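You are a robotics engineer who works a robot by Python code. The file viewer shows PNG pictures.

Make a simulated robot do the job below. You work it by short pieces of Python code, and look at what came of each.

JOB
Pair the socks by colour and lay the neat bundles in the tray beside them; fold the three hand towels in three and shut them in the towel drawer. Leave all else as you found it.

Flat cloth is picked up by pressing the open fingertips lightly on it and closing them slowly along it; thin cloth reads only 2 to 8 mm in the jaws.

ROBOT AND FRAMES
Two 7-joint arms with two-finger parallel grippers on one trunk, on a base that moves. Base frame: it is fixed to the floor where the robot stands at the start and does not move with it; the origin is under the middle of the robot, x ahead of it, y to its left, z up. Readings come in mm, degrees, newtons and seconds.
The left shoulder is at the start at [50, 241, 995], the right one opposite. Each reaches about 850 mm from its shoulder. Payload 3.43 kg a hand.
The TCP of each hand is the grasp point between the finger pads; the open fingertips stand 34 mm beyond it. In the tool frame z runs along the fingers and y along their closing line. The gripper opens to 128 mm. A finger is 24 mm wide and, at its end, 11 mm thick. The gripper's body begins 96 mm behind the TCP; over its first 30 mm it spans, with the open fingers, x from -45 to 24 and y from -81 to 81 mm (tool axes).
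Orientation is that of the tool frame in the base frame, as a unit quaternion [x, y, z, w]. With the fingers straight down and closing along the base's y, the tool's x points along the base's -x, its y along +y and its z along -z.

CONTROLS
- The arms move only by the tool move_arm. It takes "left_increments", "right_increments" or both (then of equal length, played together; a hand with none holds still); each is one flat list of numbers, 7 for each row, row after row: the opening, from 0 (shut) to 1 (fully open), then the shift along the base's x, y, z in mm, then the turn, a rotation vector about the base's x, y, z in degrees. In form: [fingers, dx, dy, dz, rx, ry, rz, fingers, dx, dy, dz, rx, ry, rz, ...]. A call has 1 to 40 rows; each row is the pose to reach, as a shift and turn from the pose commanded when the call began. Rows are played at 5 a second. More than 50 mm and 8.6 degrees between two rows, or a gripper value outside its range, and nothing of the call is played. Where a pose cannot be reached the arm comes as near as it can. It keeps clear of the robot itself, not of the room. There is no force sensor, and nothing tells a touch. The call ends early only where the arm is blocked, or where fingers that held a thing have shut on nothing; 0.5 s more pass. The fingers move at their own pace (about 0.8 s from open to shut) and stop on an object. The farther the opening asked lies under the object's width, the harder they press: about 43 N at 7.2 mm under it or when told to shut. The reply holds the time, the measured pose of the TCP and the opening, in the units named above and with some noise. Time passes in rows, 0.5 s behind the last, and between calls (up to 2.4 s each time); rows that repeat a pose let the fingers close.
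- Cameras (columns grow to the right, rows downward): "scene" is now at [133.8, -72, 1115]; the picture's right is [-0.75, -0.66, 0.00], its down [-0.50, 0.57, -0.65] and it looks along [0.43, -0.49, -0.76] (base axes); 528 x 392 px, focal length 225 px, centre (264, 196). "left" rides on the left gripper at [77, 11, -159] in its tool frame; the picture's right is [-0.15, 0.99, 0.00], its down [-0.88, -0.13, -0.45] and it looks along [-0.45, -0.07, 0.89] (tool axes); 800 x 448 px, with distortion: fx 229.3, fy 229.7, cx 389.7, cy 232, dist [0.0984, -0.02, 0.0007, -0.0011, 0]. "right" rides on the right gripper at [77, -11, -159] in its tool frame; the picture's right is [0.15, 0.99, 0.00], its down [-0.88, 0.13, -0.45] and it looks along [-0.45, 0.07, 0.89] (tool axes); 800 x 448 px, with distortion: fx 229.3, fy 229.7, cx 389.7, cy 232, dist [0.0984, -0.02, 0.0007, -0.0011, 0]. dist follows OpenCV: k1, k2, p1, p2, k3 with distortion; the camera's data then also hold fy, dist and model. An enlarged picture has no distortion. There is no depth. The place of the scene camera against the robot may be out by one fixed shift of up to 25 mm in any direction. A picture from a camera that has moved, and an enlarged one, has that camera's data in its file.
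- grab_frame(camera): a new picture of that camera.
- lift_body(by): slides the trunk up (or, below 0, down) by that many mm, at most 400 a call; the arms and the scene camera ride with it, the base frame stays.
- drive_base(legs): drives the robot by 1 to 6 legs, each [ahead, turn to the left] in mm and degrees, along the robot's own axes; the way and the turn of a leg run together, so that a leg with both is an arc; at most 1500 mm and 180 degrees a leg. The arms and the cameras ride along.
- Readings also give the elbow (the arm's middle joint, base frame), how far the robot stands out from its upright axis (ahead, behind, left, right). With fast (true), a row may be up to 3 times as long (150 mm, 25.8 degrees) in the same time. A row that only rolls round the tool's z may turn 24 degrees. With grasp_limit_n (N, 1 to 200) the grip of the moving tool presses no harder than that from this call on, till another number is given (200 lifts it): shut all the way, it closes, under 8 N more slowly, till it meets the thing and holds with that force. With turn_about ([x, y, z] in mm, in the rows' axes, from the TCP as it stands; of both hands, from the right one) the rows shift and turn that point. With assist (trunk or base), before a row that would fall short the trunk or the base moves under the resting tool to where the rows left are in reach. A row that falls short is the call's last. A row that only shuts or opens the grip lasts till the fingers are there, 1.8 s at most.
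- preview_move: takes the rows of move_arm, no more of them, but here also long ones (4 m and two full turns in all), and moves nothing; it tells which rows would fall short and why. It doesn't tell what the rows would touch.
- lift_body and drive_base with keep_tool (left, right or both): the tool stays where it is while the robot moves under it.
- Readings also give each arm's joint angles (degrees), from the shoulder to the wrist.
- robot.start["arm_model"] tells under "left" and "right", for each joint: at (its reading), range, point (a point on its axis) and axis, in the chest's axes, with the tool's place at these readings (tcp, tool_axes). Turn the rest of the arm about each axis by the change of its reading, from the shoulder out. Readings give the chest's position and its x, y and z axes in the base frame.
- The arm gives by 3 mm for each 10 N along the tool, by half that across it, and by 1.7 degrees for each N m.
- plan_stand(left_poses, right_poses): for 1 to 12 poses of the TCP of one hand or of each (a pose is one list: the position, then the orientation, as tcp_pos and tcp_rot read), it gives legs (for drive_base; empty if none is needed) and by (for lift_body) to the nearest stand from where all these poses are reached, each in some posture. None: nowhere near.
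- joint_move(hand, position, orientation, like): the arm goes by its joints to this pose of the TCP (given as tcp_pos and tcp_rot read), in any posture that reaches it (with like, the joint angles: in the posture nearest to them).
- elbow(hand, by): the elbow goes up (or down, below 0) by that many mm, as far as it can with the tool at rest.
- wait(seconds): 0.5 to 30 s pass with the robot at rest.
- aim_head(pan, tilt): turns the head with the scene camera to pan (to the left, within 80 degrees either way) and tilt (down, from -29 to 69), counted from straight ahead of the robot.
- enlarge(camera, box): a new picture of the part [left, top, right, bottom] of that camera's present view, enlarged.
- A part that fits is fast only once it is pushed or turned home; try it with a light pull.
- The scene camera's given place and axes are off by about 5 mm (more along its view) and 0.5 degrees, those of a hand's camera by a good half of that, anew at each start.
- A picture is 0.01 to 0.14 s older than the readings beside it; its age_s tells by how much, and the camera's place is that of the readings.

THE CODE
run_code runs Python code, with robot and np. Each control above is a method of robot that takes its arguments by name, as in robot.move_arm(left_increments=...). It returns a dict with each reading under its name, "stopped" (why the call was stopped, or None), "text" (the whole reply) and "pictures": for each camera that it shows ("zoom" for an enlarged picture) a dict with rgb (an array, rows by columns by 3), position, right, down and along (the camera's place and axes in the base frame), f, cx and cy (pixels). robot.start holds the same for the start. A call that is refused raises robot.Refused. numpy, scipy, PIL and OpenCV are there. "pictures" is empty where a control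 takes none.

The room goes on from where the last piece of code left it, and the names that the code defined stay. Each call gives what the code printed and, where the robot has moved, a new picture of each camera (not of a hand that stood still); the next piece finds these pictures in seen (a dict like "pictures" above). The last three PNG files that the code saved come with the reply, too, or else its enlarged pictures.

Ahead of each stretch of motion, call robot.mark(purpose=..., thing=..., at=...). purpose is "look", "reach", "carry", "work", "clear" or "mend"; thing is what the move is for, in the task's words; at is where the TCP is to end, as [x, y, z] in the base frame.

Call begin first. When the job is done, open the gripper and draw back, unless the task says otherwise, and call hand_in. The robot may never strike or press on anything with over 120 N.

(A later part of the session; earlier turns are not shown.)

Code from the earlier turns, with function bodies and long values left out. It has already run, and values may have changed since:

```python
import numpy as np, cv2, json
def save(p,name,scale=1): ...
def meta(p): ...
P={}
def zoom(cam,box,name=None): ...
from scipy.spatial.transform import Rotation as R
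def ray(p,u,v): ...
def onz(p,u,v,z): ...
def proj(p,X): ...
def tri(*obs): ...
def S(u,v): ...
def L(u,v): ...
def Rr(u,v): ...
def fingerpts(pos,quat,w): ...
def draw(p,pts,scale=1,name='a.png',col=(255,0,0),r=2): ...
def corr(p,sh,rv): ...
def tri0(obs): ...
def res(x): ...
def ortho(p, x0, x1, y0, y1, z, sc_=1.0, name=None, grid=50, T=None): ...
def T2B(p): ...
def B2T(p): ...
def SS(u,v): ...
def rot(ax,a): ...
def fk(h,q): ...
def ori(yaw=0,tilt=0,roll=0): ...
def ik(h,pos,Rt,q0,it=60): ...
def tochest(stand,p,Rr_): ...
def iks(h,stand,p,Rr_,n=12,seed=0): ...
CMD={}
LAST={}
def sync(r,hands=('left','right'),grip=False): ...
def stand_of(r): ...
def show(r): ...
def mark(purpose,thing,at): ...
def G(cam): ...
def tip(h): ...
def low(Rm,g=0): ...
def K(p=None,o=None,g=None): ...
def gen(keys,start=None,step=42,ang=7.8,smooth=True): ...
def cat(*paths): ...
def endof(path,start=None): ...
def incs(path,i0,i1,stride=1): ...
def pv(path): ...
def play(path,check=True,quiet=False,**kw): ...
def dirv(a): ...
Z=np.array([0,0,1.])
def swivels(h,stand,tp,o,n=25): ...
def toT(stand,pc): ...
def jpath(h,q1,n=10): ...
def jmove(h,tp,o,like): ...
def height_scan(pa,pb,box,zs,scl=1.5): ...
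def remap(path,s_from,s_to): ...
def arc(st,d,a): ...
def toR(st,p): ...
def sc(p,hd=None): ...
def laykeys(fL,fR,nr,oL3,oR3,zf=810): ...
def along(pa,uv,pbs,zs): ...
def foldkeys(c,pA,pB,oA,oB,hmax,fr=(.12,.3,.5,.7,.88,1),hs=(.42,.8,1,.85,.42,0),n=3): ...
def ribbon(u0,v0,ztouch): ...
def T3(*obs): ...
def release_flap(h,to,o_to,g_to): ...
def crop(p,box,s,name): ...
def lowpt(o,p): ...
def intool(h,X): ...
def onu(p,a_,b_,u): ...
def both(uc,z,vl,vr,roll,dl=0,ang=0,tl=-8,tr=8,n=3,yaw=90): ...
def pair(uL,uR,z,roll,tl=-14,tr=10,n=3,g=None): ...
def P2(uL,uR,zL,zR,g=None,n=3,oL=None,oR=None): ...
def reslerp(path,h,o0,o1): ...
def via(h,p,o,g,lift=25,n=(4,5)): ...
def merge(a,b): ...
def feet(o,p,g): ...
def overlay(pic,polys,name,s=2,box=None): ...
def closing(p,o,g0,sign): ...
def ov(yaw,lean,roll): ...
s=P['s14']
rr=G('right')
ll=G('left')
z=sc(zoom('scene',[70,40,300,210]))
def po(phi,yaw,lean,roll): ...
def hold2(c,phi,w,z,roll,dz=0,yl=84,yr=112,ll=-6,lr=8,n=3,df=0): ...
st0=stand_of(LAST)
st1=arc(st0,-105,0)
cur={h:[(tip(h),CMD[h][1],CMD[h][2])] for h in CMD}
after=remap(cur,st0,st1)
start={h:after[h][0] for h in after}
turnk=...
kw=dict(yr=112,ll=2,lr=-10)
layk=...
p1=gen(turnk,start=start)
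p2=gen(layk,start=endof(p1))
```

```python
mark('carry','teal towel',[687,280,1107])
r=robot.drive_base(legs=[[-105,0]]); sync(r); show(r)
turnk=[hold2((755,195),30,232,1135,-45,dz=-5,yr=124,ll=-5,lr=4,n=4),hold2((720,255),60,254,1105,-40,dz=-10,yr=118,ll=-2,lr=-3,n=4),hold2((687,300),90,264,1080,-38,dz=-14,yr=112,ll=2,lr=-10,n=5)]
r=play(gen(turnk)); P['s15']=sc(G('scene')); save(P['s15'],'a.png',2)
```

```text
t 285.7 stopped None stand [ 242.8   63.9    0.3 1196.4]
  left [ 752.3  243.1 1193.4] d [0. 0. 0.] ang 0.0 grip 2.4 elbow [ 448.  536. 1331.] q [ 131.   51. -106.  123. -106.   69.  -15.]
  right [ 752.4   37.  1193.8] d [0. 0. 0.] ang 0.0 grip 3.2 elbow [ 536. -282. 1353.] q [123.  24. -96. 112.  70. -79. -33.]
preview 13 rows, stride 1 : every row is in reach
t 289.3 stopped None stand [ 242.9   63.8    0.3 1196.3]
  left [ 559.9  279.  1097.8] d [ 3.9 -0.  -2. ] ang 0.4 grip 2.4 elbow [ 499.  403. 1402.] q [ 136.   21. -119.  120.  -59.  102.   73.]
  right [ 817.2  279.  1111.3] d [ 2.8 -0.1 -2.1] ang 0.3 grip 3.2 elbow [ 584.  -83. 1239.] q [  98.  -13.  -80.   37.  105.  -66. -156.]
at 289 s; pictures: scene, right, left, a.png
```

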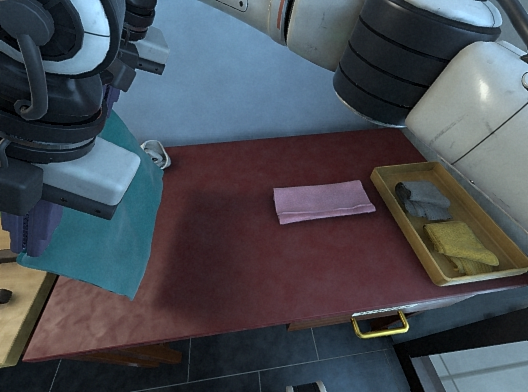

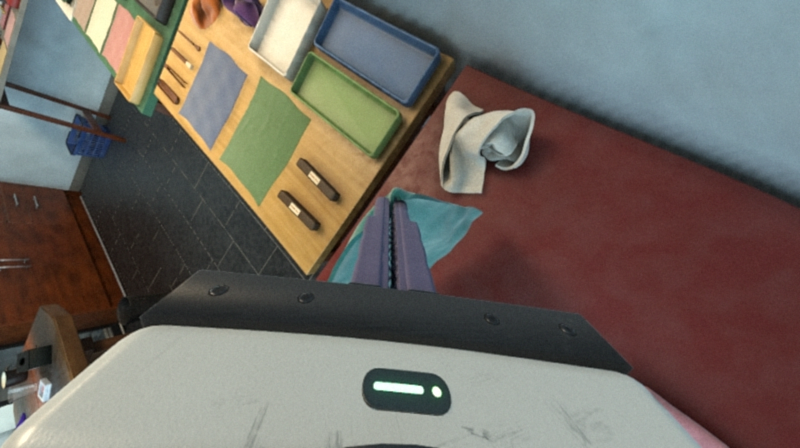

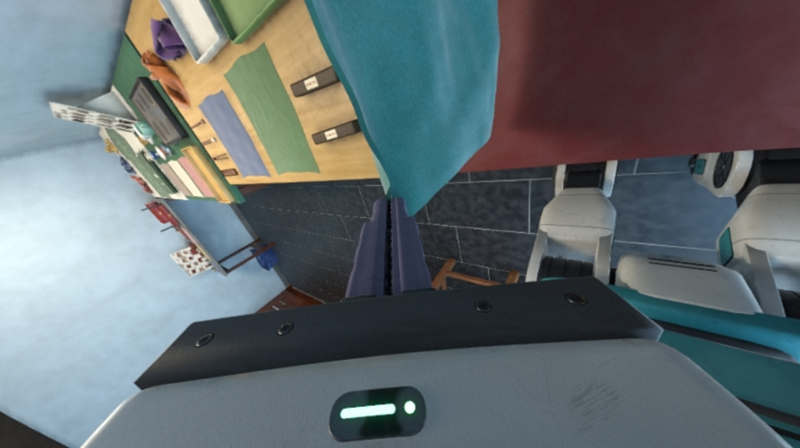

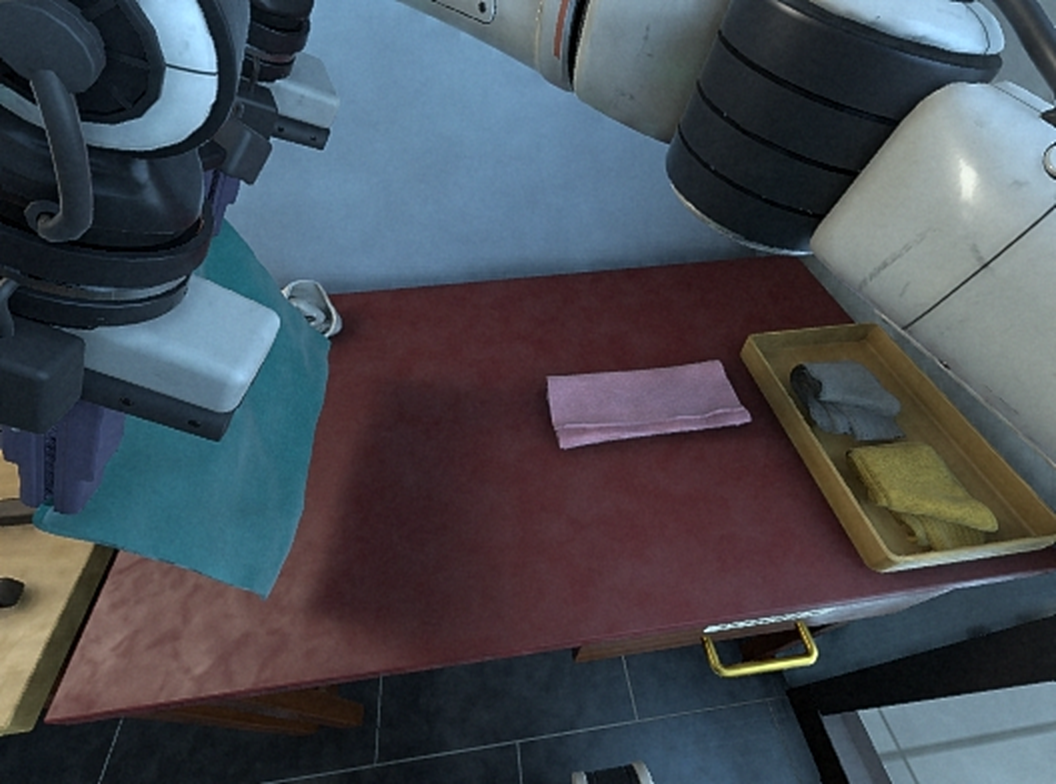

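```python
s=P['s15']; ll=G('left'); rr=G('right')
print('near',T3((s,133.5,298.5),(ll,490,138)))
print('far',T3((s,165,172),(rr,482,213)))
print(tip('left'),tip('right'))
save(zoom('left',[290,0,520,230]),'a.png',2); save(zoom('right',[300,60,560,290]),'b.png',2)
P['w3']=zoom('right',[425,80,555,205]); save(P['w3'],'c.png',2)
```

```text
near (array([557.2, 284.4, 847.1]), [0.5, 0.5])
far (array([879.2, 265.9, 872.9]), [1.3, 1.3])
[ 555.  300. 1073.] [ 819.  300. 1087.]
at 293 s; pictures: a.png, b.png, c.png
```

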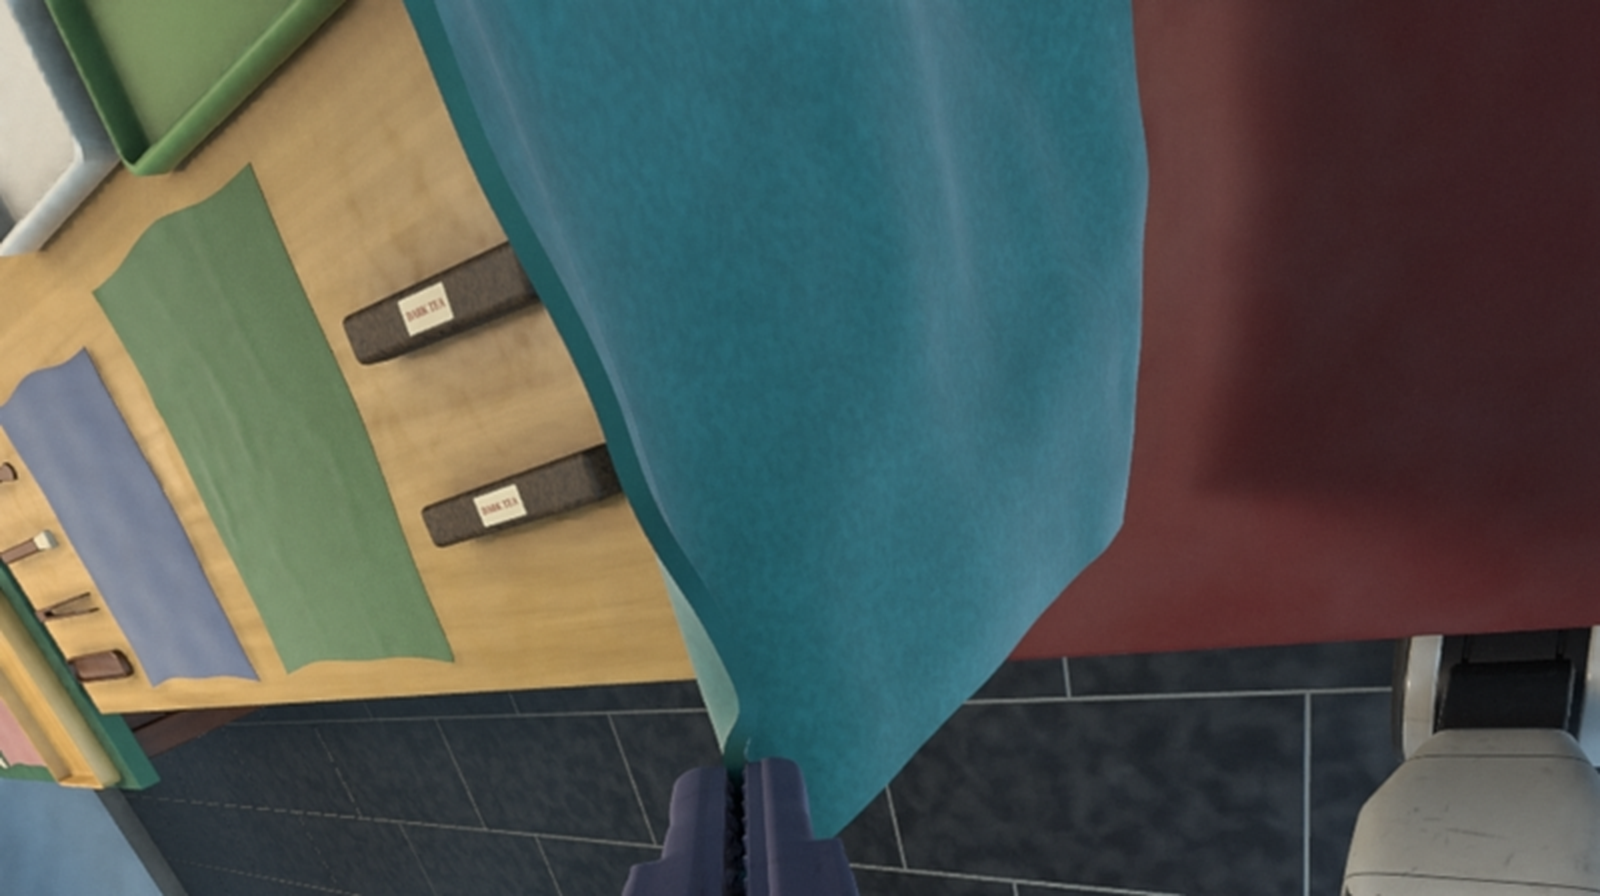

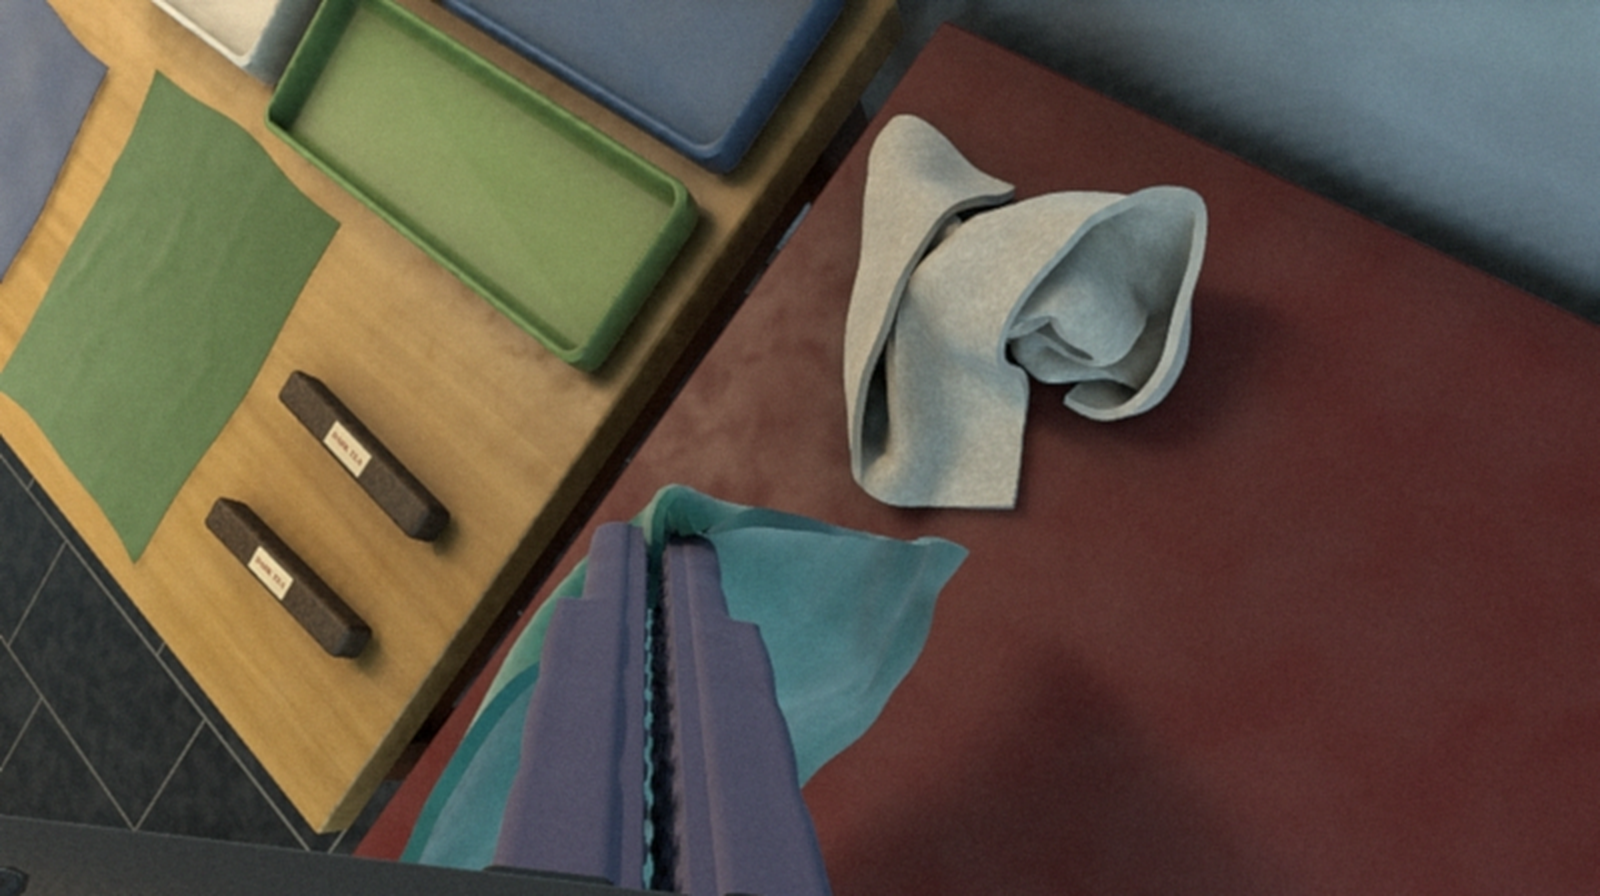

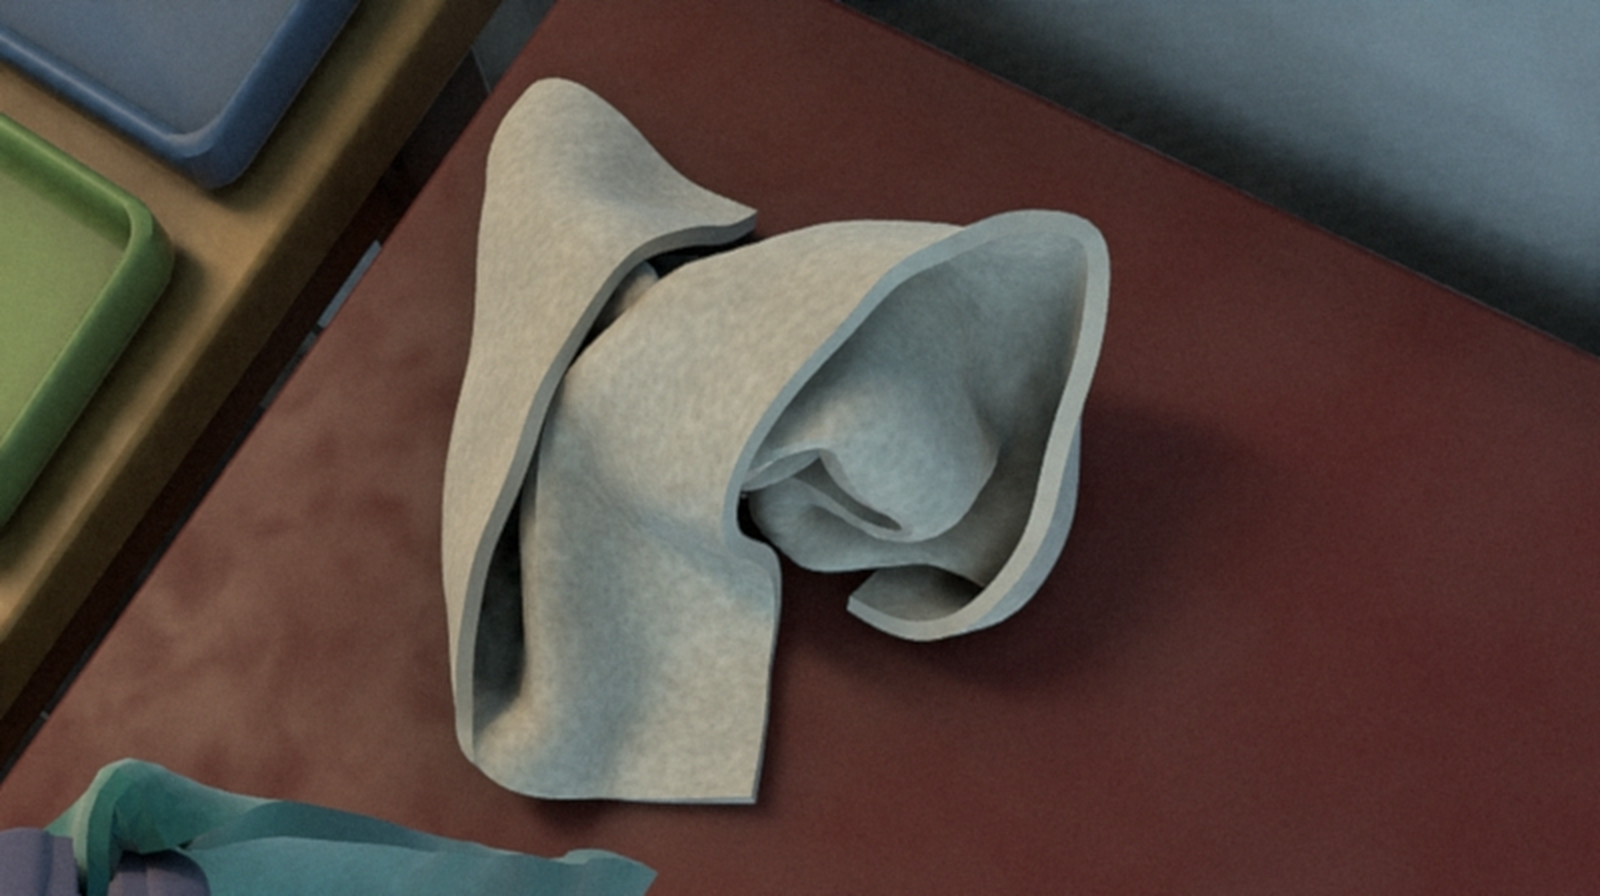

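```python
kw=dict(yr=112,ll=2,lr=-10)
layk=[hold2((686,310),90,265,1036,-38,dz=6,n=3,**kw),hold2((686,292),90,265,1019,-38,dz=6,n=2,**kw),hold2((686,240),90,265,1005,-38,dz=6,df=-1,**kw),hold2((686,185),90,265,972,-36,dz=5,df=-2,**kw),hold2((686,128),90,265,922,-32,dz=4,df=-3,**kw),hold2((686,78),90,265,866,-28,dz=2,df=-4,**kw),hold2((686,48),90,265,830,-26,dz=1,df=-4,**kw),hold2((686,39),90,265,815,-26,dz=0,df=-4,n=2,**kw)]
mark('work','teal towel',[686,24,846])
r=play(gen(layk)); P['s16']=sc(G('scene')); save(P['s16'],'a.png',2)
ortho(P['s16'],480,960,-100,380,803,2,'b.png',T=T2B)
```

```text
preview 22 rows, stride 1 : every row is in reach
t 298.4 stopped None stand [ 242.8   63.9    0.3 1198.5]
  left [557.6  22.  844.2] d [ 3.  -0.1 -1.3] ang 0.3 grip 2.4 elbow [ 576.  195. 1174.] q [  87.  -18. -114.   78.  -84.   92.   89.]
  right [816.2  26.3 843.2] d [ 3.   0.2 -1.9] ang 0.4 grip 3.2 elbow [ 574. -280. 1132.] q [  77.   24.  -96.   71.   95.  -50. -162.]
at 299 s; pictures: scene, right, left, a.png, b.png
```

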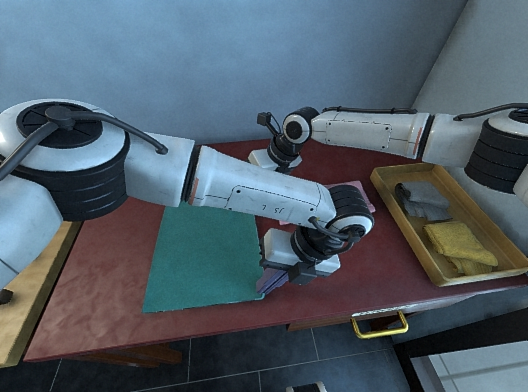

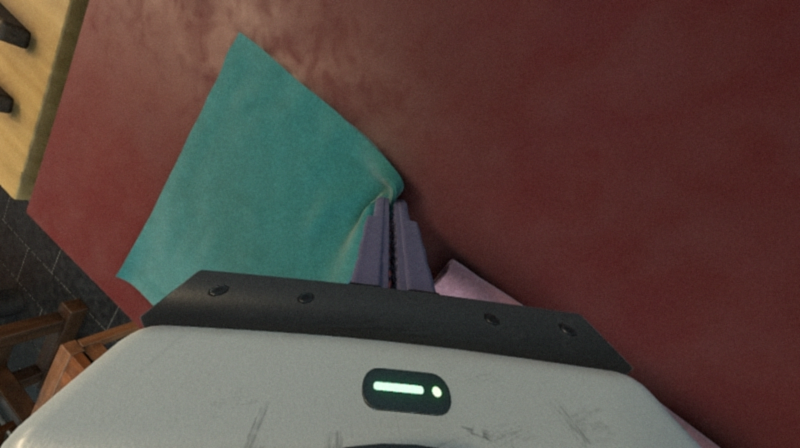

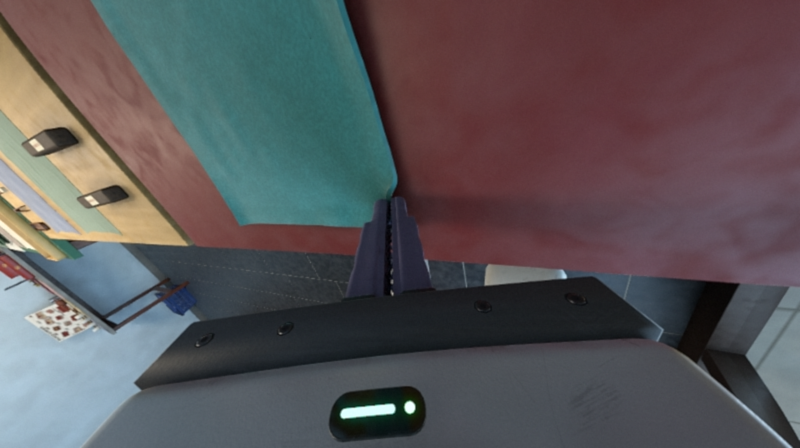

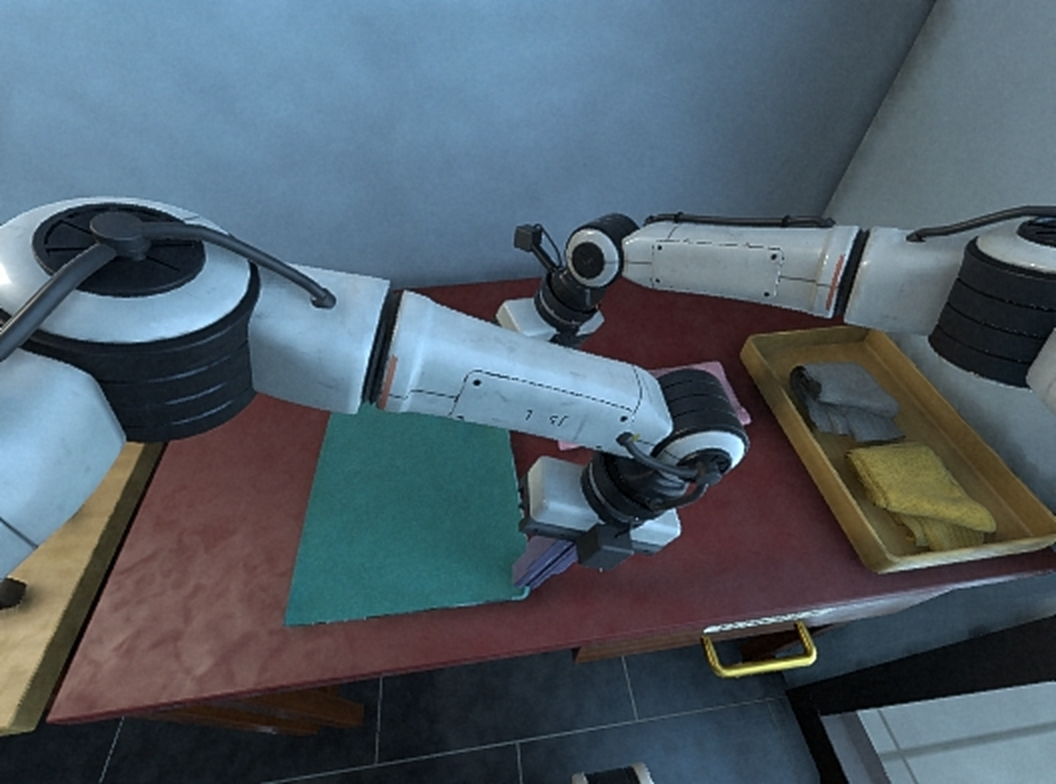

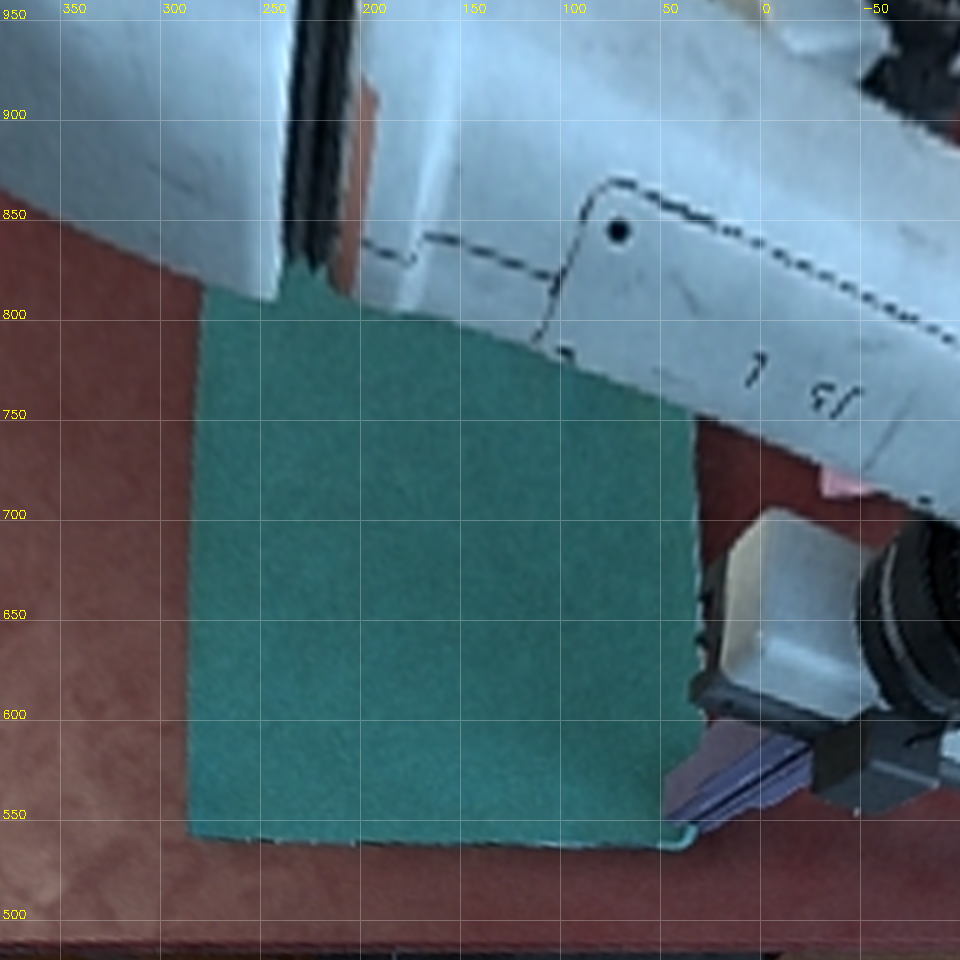

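```python
def relkeys(h,g=20):
    c='L' if h=='left' else 'R'
    p=tip(h); o=CMD[h][1]; zt=o.apply([0,0,1]); yt=o.apply([0,1,0]); up_=yt if yt[2]>0 else -yt; hz=-np.array([zt[0],zt[1],0]); hz/=np.linalg.norm(hz)
    return [{c:K(p+up_*5+Z*1.5,None,g),'n':3},{c:K(p+up_*5-zt*22+9*hz),'n':3},{c:K(p-zt*50+16*hz+Z*5),'n':2}]
rel=gen(merge(relkeys('left'),relkeys('right')))
e=endof(rel); print(e['left'][0],e['right'][0])
vl,vr=261,49
go=gen([dict(L=K([556,120,885],ov(135,4,0),28),R=K([770,-15,885],ov(170,10,-5),28),n=6),
        dict(L=K([552,235,865],ov(100,-5,-3),34),R=K([640,10,875],ov(120,8,-4),34),n=5),
        dict(L=K([549,vl,838],ov(90,-6,-4),36),R=K([546,vr,838],ov(90,6,-4),36),n=5)],start=e)
pv(cat(rel,go))
mark('clear','teal towel',e['left'][0]+Z*30)
play(rel,quiet=True)
mark('reach','teal towel',[547,vl,872])
r=play(go)
P['s16']=sc(G('scene')); P['l16']=G('left'); P['r16']=G('right')
ortho(P['s16'],480,920,-60,340,803,2.4,'a.png',T=T2B); ortho(P['l16'],480,920,-60,340,803,2.4,'b.png',T=T2B); ortho(P['r16'],480,920,-60,340,803,2.4,'c.png',T=T2B)
```

```text
[556.2  -0.9 864.9] [805.3   4.  864.3]
preview 26 rows, stride 1 : left hand would fall short: row 7, 8 (row 7: the arm would meet the robot's body; short by 8.0 mm and 0.0 degrees; another posture of the arm reaches the last pose; with assist the robot looks for a place from which the rows are in reach)
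preview 8 rows, stride 1 : left hand would fall short: row 7, 8 (row 7: the arm would meet the robot's body; short by 8.0 mm and 0.0 degrees; no clear posture reaches the last pose from here; it does with the tool turned by [-14.0, -5.0, -4.0] degrees about the base axes; with assist the robot looks for a place from which the rows are in reach)
Traceback (most recent call last):
  File "code125", line 13, in <module>
    play(rel,quiet=True)
    ~~~~^^^^^^^^^^^^^^^^
  File "code15", line 55, in play
    if check and not pv(path): raise RuntimeError('preview failed')
                               ^^^^^^^^^^^^^^^^^^^^^^^^^^^^^^^^^^^^
RuntimeError: preview failed
at 299 s; pictures: scene
```

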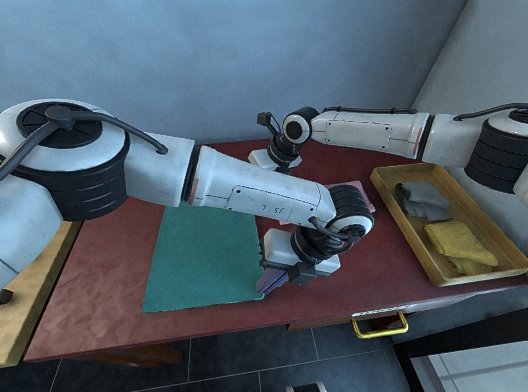

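```python
rk=merge(relkeys('left'),relkeys('right'))
for k,roll in zip(rk,(-25,-20,-13)):
    k['L']=(k['L'][0],po(90,84,2,roll),k['L'][2]); k['R']=(k['R'][0],po(90,112,-10,roll),k['R'][2])
rel=gen(rk); e=endof(rel)
go=gen([dict(L=K([556,120,885],ov(135,4,0),28),R=K([770,-15,885],ov(170,10,-5),28),n=6),
        dict(L=K([552,235,865],ov(100,-5,-3),34),R=K([640,10,875],ov(120,8,-4),34),n=5),
        dict(L=K([549,vl,838],ov(90,-6,-4),36),R=K([546,vr,838],ov(90,6,-4),36),n=5)],start=e)
if pv(cat(rel,go)):
    mark('clear','teal towel',e['left'][0]+Z*30)
    play(rel,quiet=True)
    mark('reach','teal towel',[547,vl,872])
    r=play(go)
    P['s16']=sc(G('scene')); P['l16']=G('left'); P['r16']=G('right')
    ortho(P['s16'],480,920,-60,340,803,2.4,'a.png',T=T2B); ortho(P['l16'],480,920,-60,340,803,2.4,'b.png',T=T2B); ortho(P['r16'],480,920,-60,340,803,2.4,'c.png',T=T2B)
```

```text
preview 26 rows, stride 1 : every row is in reach
preview 8 rows, stride 1 : every row is in reach
preview 18 rows, stride 1 : every row is in reach
t 304.8 stopped None stand [ 242.8   63.9    0.3 1196.5]
  left [550.1 264.7 869.7] d [ 3.5  0.1 -2. ] ang 0.2 grip 33.8 elbow [ 461.  565. 1200.] q [  94.   59. -117.  136. -109.   66.  -10.]
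  right [546.4  45.7 870. ] d [ 2.8  0.2 -1.7] ang 0.2 grip 35.2 elbow [ 586. -266. 1176.] q [  87.   21. -106.  123.   72.  -72.   16.]
at 305 s; pictures: scene, right, left, a.png, b.png, c.png
```

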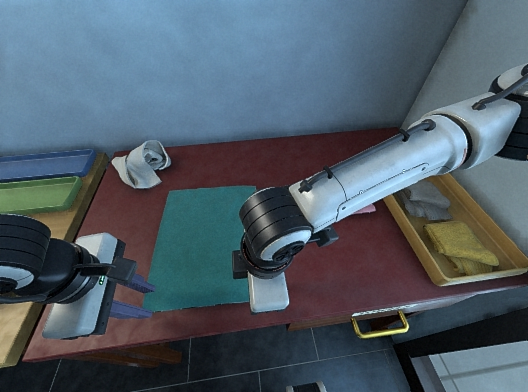

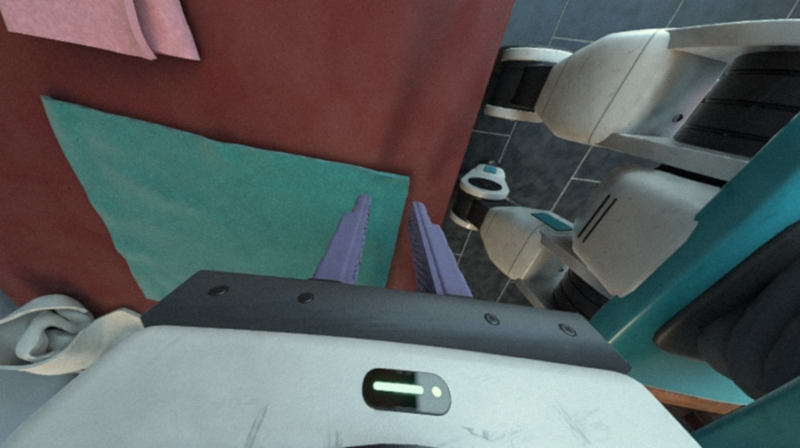

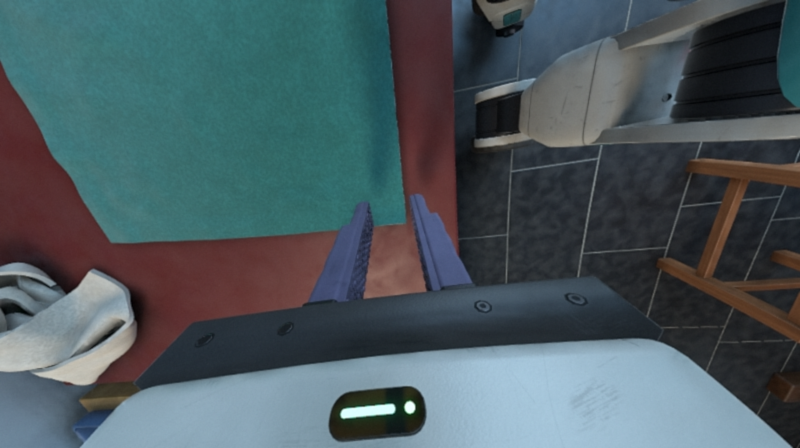

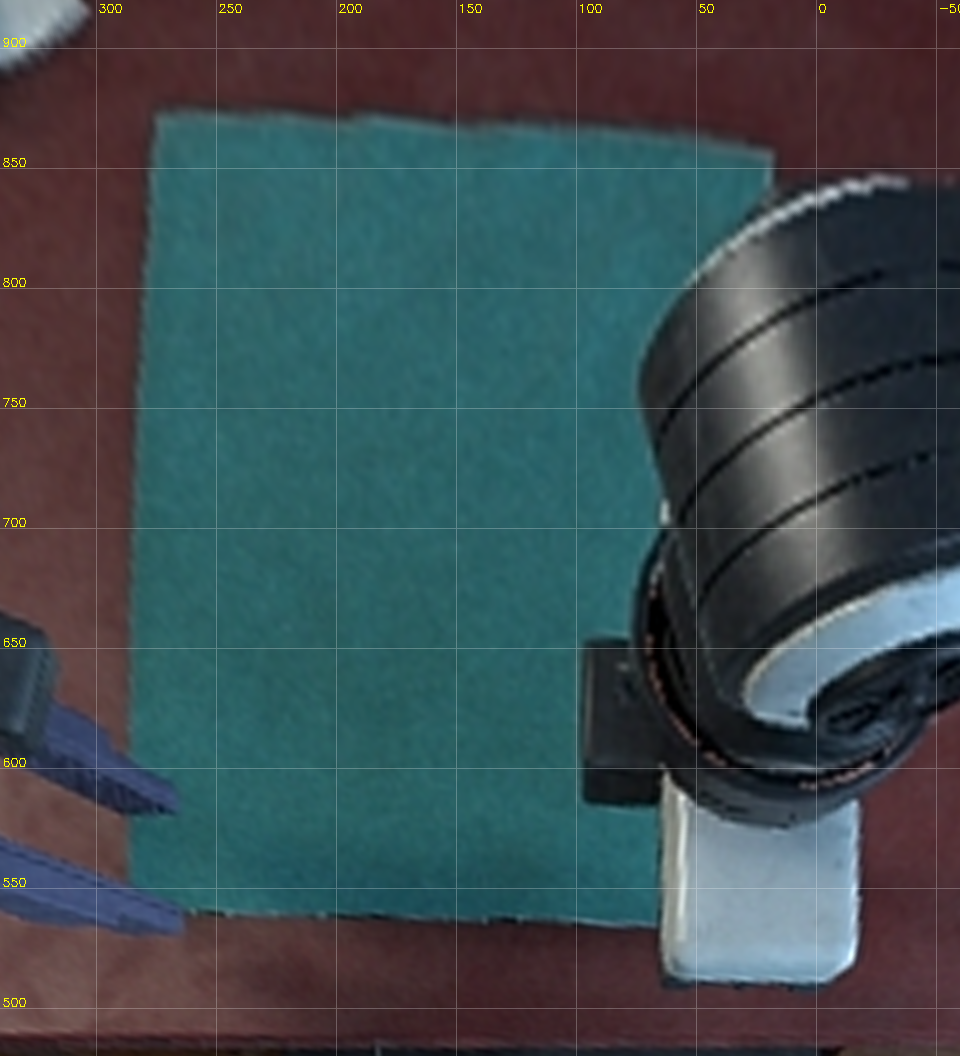

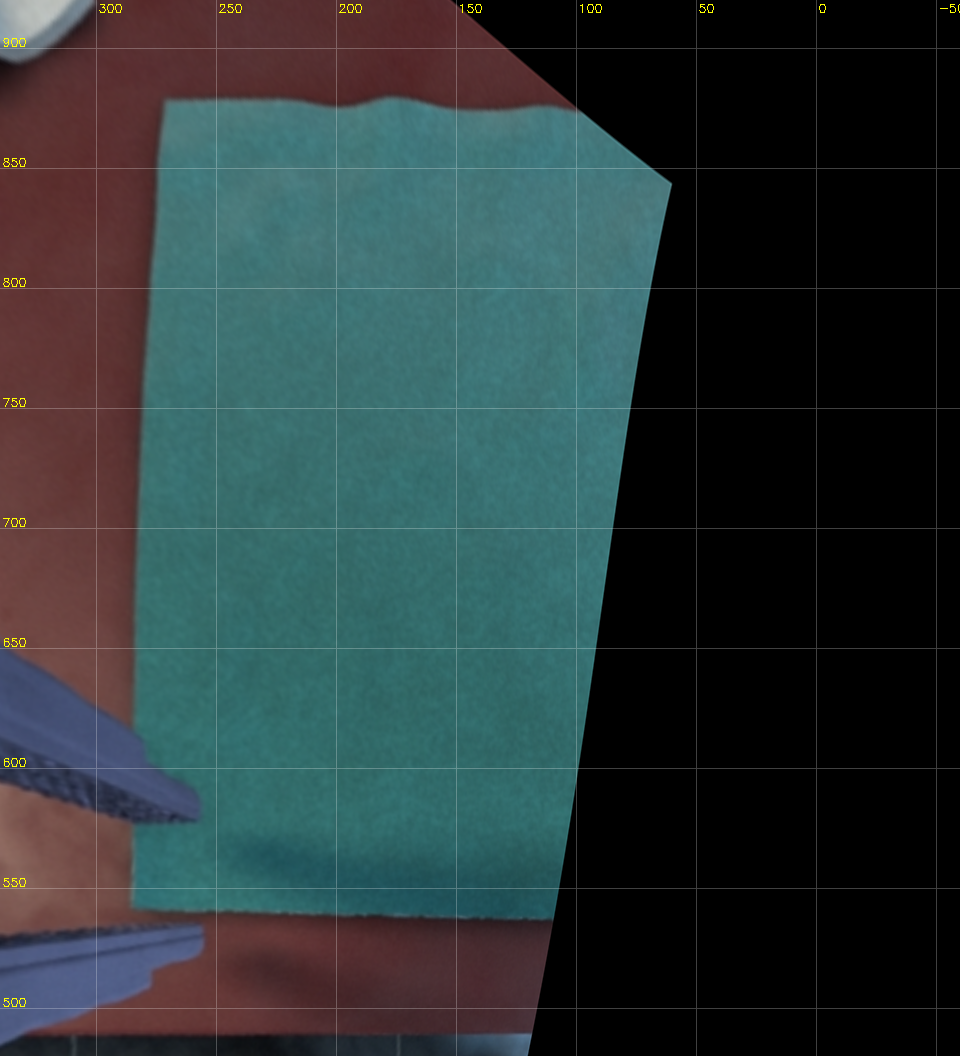

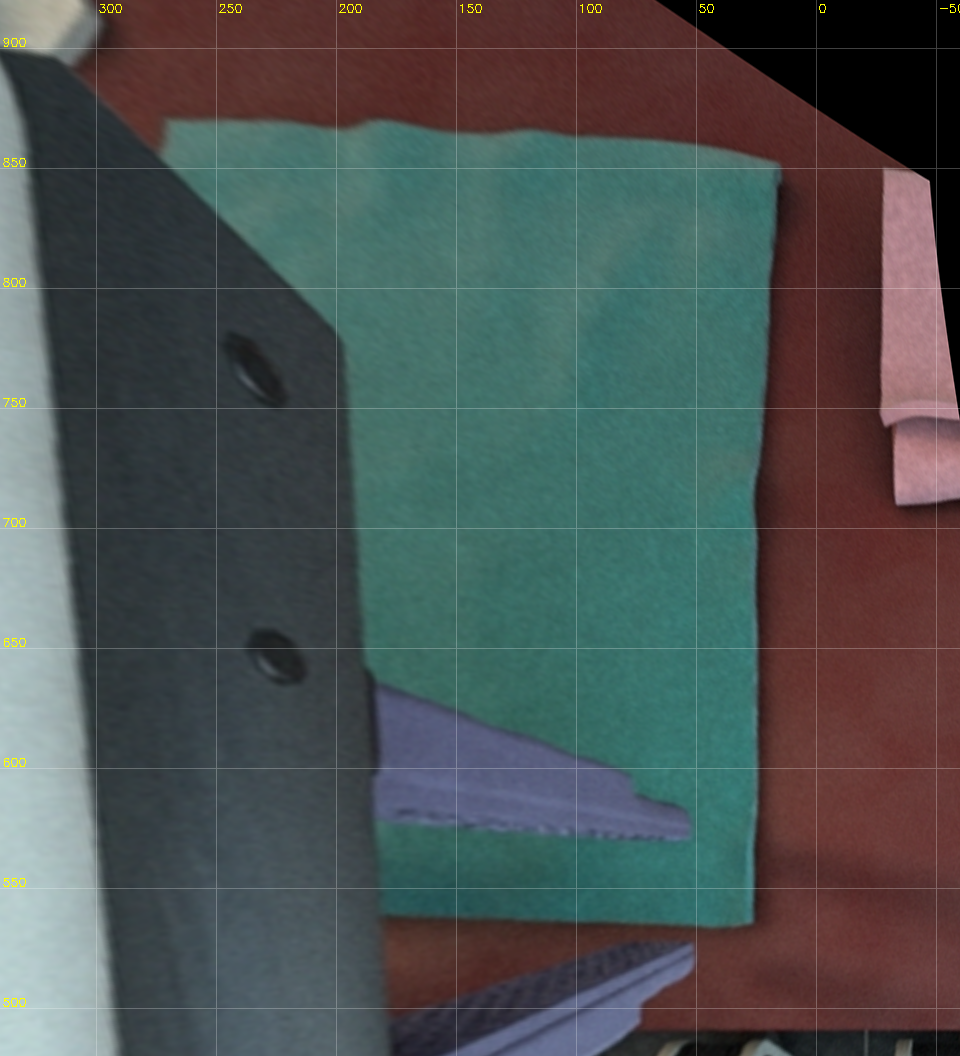

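```python
sync(LAST)
def edgepinch(h,e,d,yaw,lean,g0=36,bite=28,zc=800.8,r0=4.3,r1=8,zend=1.2):
    "e: point on the cloth's edge; d: heading from the edge into the cloth; the outer finger rides on the table"
    c='L' if h=='left' else 'R'; D=dirv(d); ax=dirv(d+90); b=ori(yaw,lean,0)
    o=lambda a: R.from_rotvec(-ax*a,degrees=True)*b
    p=np.array([e[0],e[1],zc])+D*(bite-g0/2); gm=(g0+13)/2
    dn=[{c:K(p+Z*12,o(r0),g0),'n':3},{c:K(p),'n':3},{'n':1}]
    sh=[{c:K(p+D*(g0-gm)/2+Z*.1,o((r0+r1)/2),gm),'n':3},{c:K(p+D*(g0-13)/2+Z*.3,o(r1),13),'n':4},{c:K(p+D*(g0-4)/2+Z*zend,None,0),'n':2},{'n':1}]
    return dn,sh
dl,sl_=edgepinch('left',(540.5,262),-1.5,88.5,-4); dr,sr_=edgepinch('right',(534.5,48),-1.5,88.5,4)
print(dl[0]['L'][1].apply([0,0,1]),feet(dl[0]['L'][1],dl[1]['L'][0],36).round(1))
down=gen(merge(dl,dr)); shut=gen(merge(sl_,sr_),start=endof(down),smooth=False)
mark('reach','teal towel',[563,262,836])
r=play(cat(down,shut))
save(zoom('left',[310,130,470,260]),'a.png'); save(zoom('right',[310,130,470,260]),'b.png')
```

```text
[ 0.1 -0.1 -1. ] [[[532.2 250.2 800.3]
  [532.9 274.2 798.6]
  [522.  274.5 797.8]
  [521.2 250.5 799.5]]

 [[568.1 249.3 803. ]
  [568.8 273.2 801.3]
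  [579.8 272.9 802.1]
  [579.  249.  803.8]]]
preview 17 rows, stride 1 : every row is in reach
t 308.2 stopped None stand [ 242.8   63.9    0.3 1196.7]
  left [561.5 263.7 836.9] d [-0.3 -0.2  1.3] ang 0.4 grip 4.0 elbow [ 476.  554. 1183.] q [  89.   56. -119.  134. -120.   64.   -6.]
  right [555.5  44.9 836.1] d [-0.2 -0.2  0.5] ang 0.2 grip 4.0 elbow [ 589. -249. 1160.] q [  84.   18. -111.  121.   64.  -72.   21.]
at 308 s; pictures: scene, right, left, a.png, b.png
```

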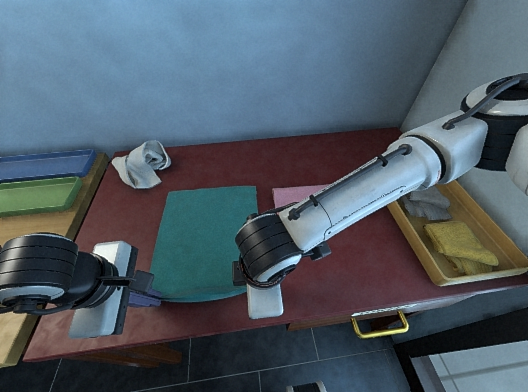

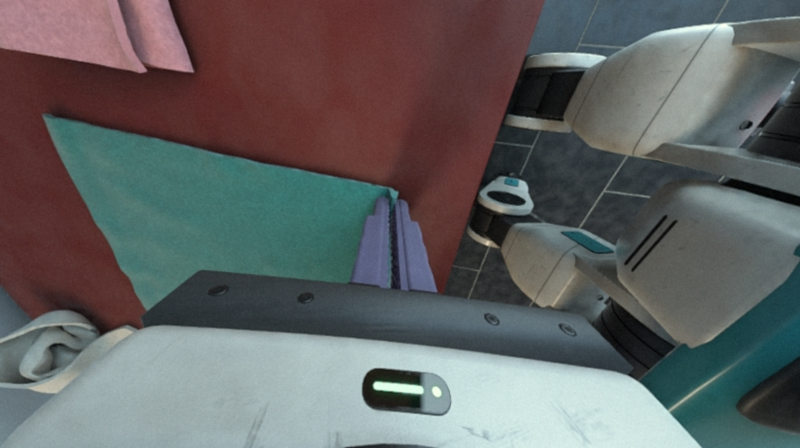

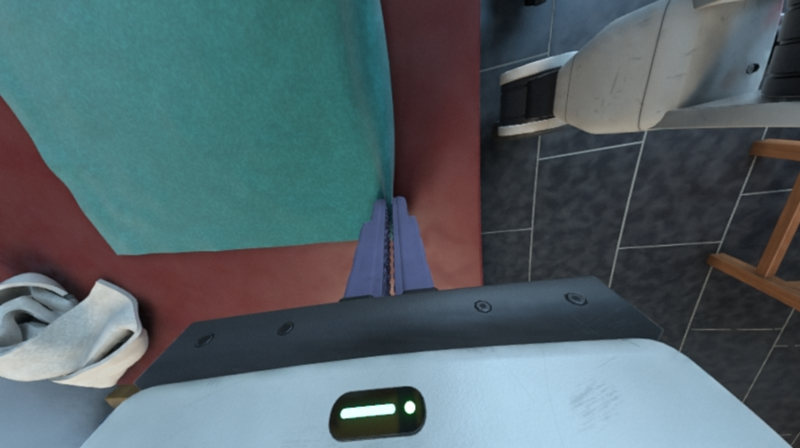

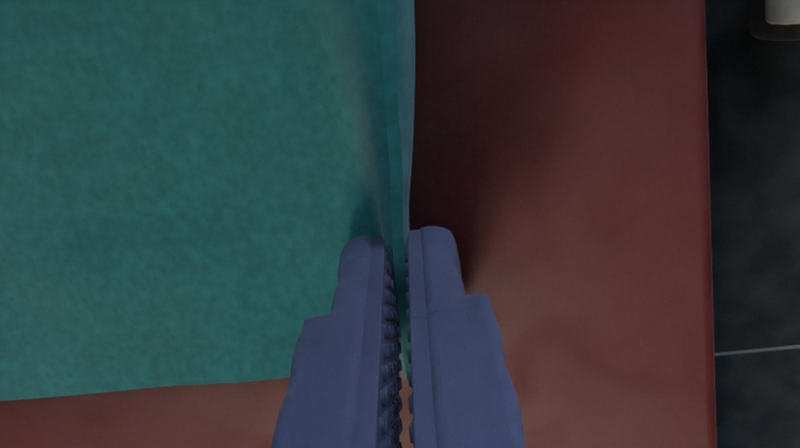

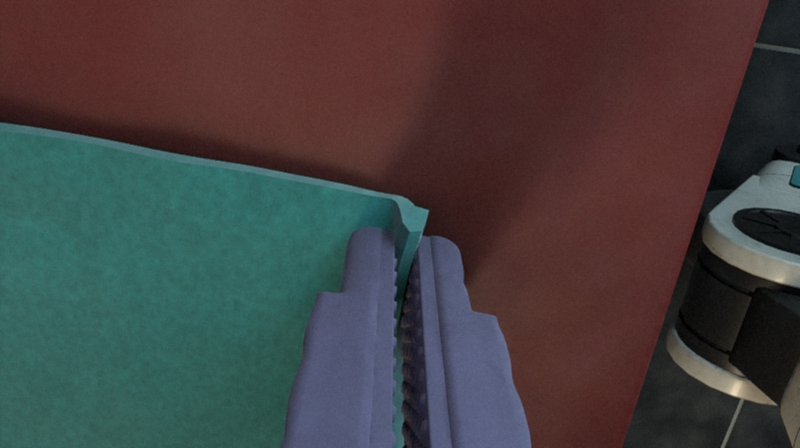

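```python
def pk(u,z,roll,vL,vR,du=0,n=3,g=None,ll=-6,lr=6,yaw=88.5): return dict(L=K([u+du/2,vL,z],ov(yaw,ll,roll),g),R=K([u-du/2,vR,z],ov(yaw,lr,roll),g),n=n)
print(tip('left'),tip('right'))
ks=[pk(553,822,-12,261.5,47.5,6,n=3),pk(546,846,-12,261.5,47.5,6,n=3),pk(584,878,-2,261,47,6,n=4),pk(634,880,10,260,46,7),pk(672,855,20,259.5,45.5,8),pk(688,830,25,259,45,8)]
mark('work','teal towel',[712,259,846])
r=play(gen(ks))
P['s16']=sc(G('scene')); P['l16']=G('left'); P['r16']=G('right')
ortho(P['s16'],560,900,-40,320,803,2.4,'a.png',T=T2B,grid=20); ortho(P['l16'],560,900,-40,320,803,2.4,'b.png',T=T2B,grid=20); ortho(P['r16'],560,900,-40,320,803,2.4,'c.png',T=T2B,grid=20)
```

```text
[566.5 261.3 802. ] [560.5  47.3 802. ]
preview 19 rows, stride 1 : every row is in reach
t 312.5 stopped None stand [ 242.8   63.9    0.3 1195.6]
  left [706.  261.2 861.4] d [-0.3 -1.   0.8] ang 0.4 grip 3.8 elbow [ 568.  438. 1173.] q [  87.   28. -109.   66.  -65.   88.  -59.]
  right [699.   41.6 860.6] d [ 0.7 -0.2 -0. ] ang 0.2 grip 3.8 elbow [ 594. -190. 1140.] q [ 80.   7. -97.  55. 109. -90. -43.]
at 312 s; pictures: scene, right, left, a.png, b.png, c.png
```

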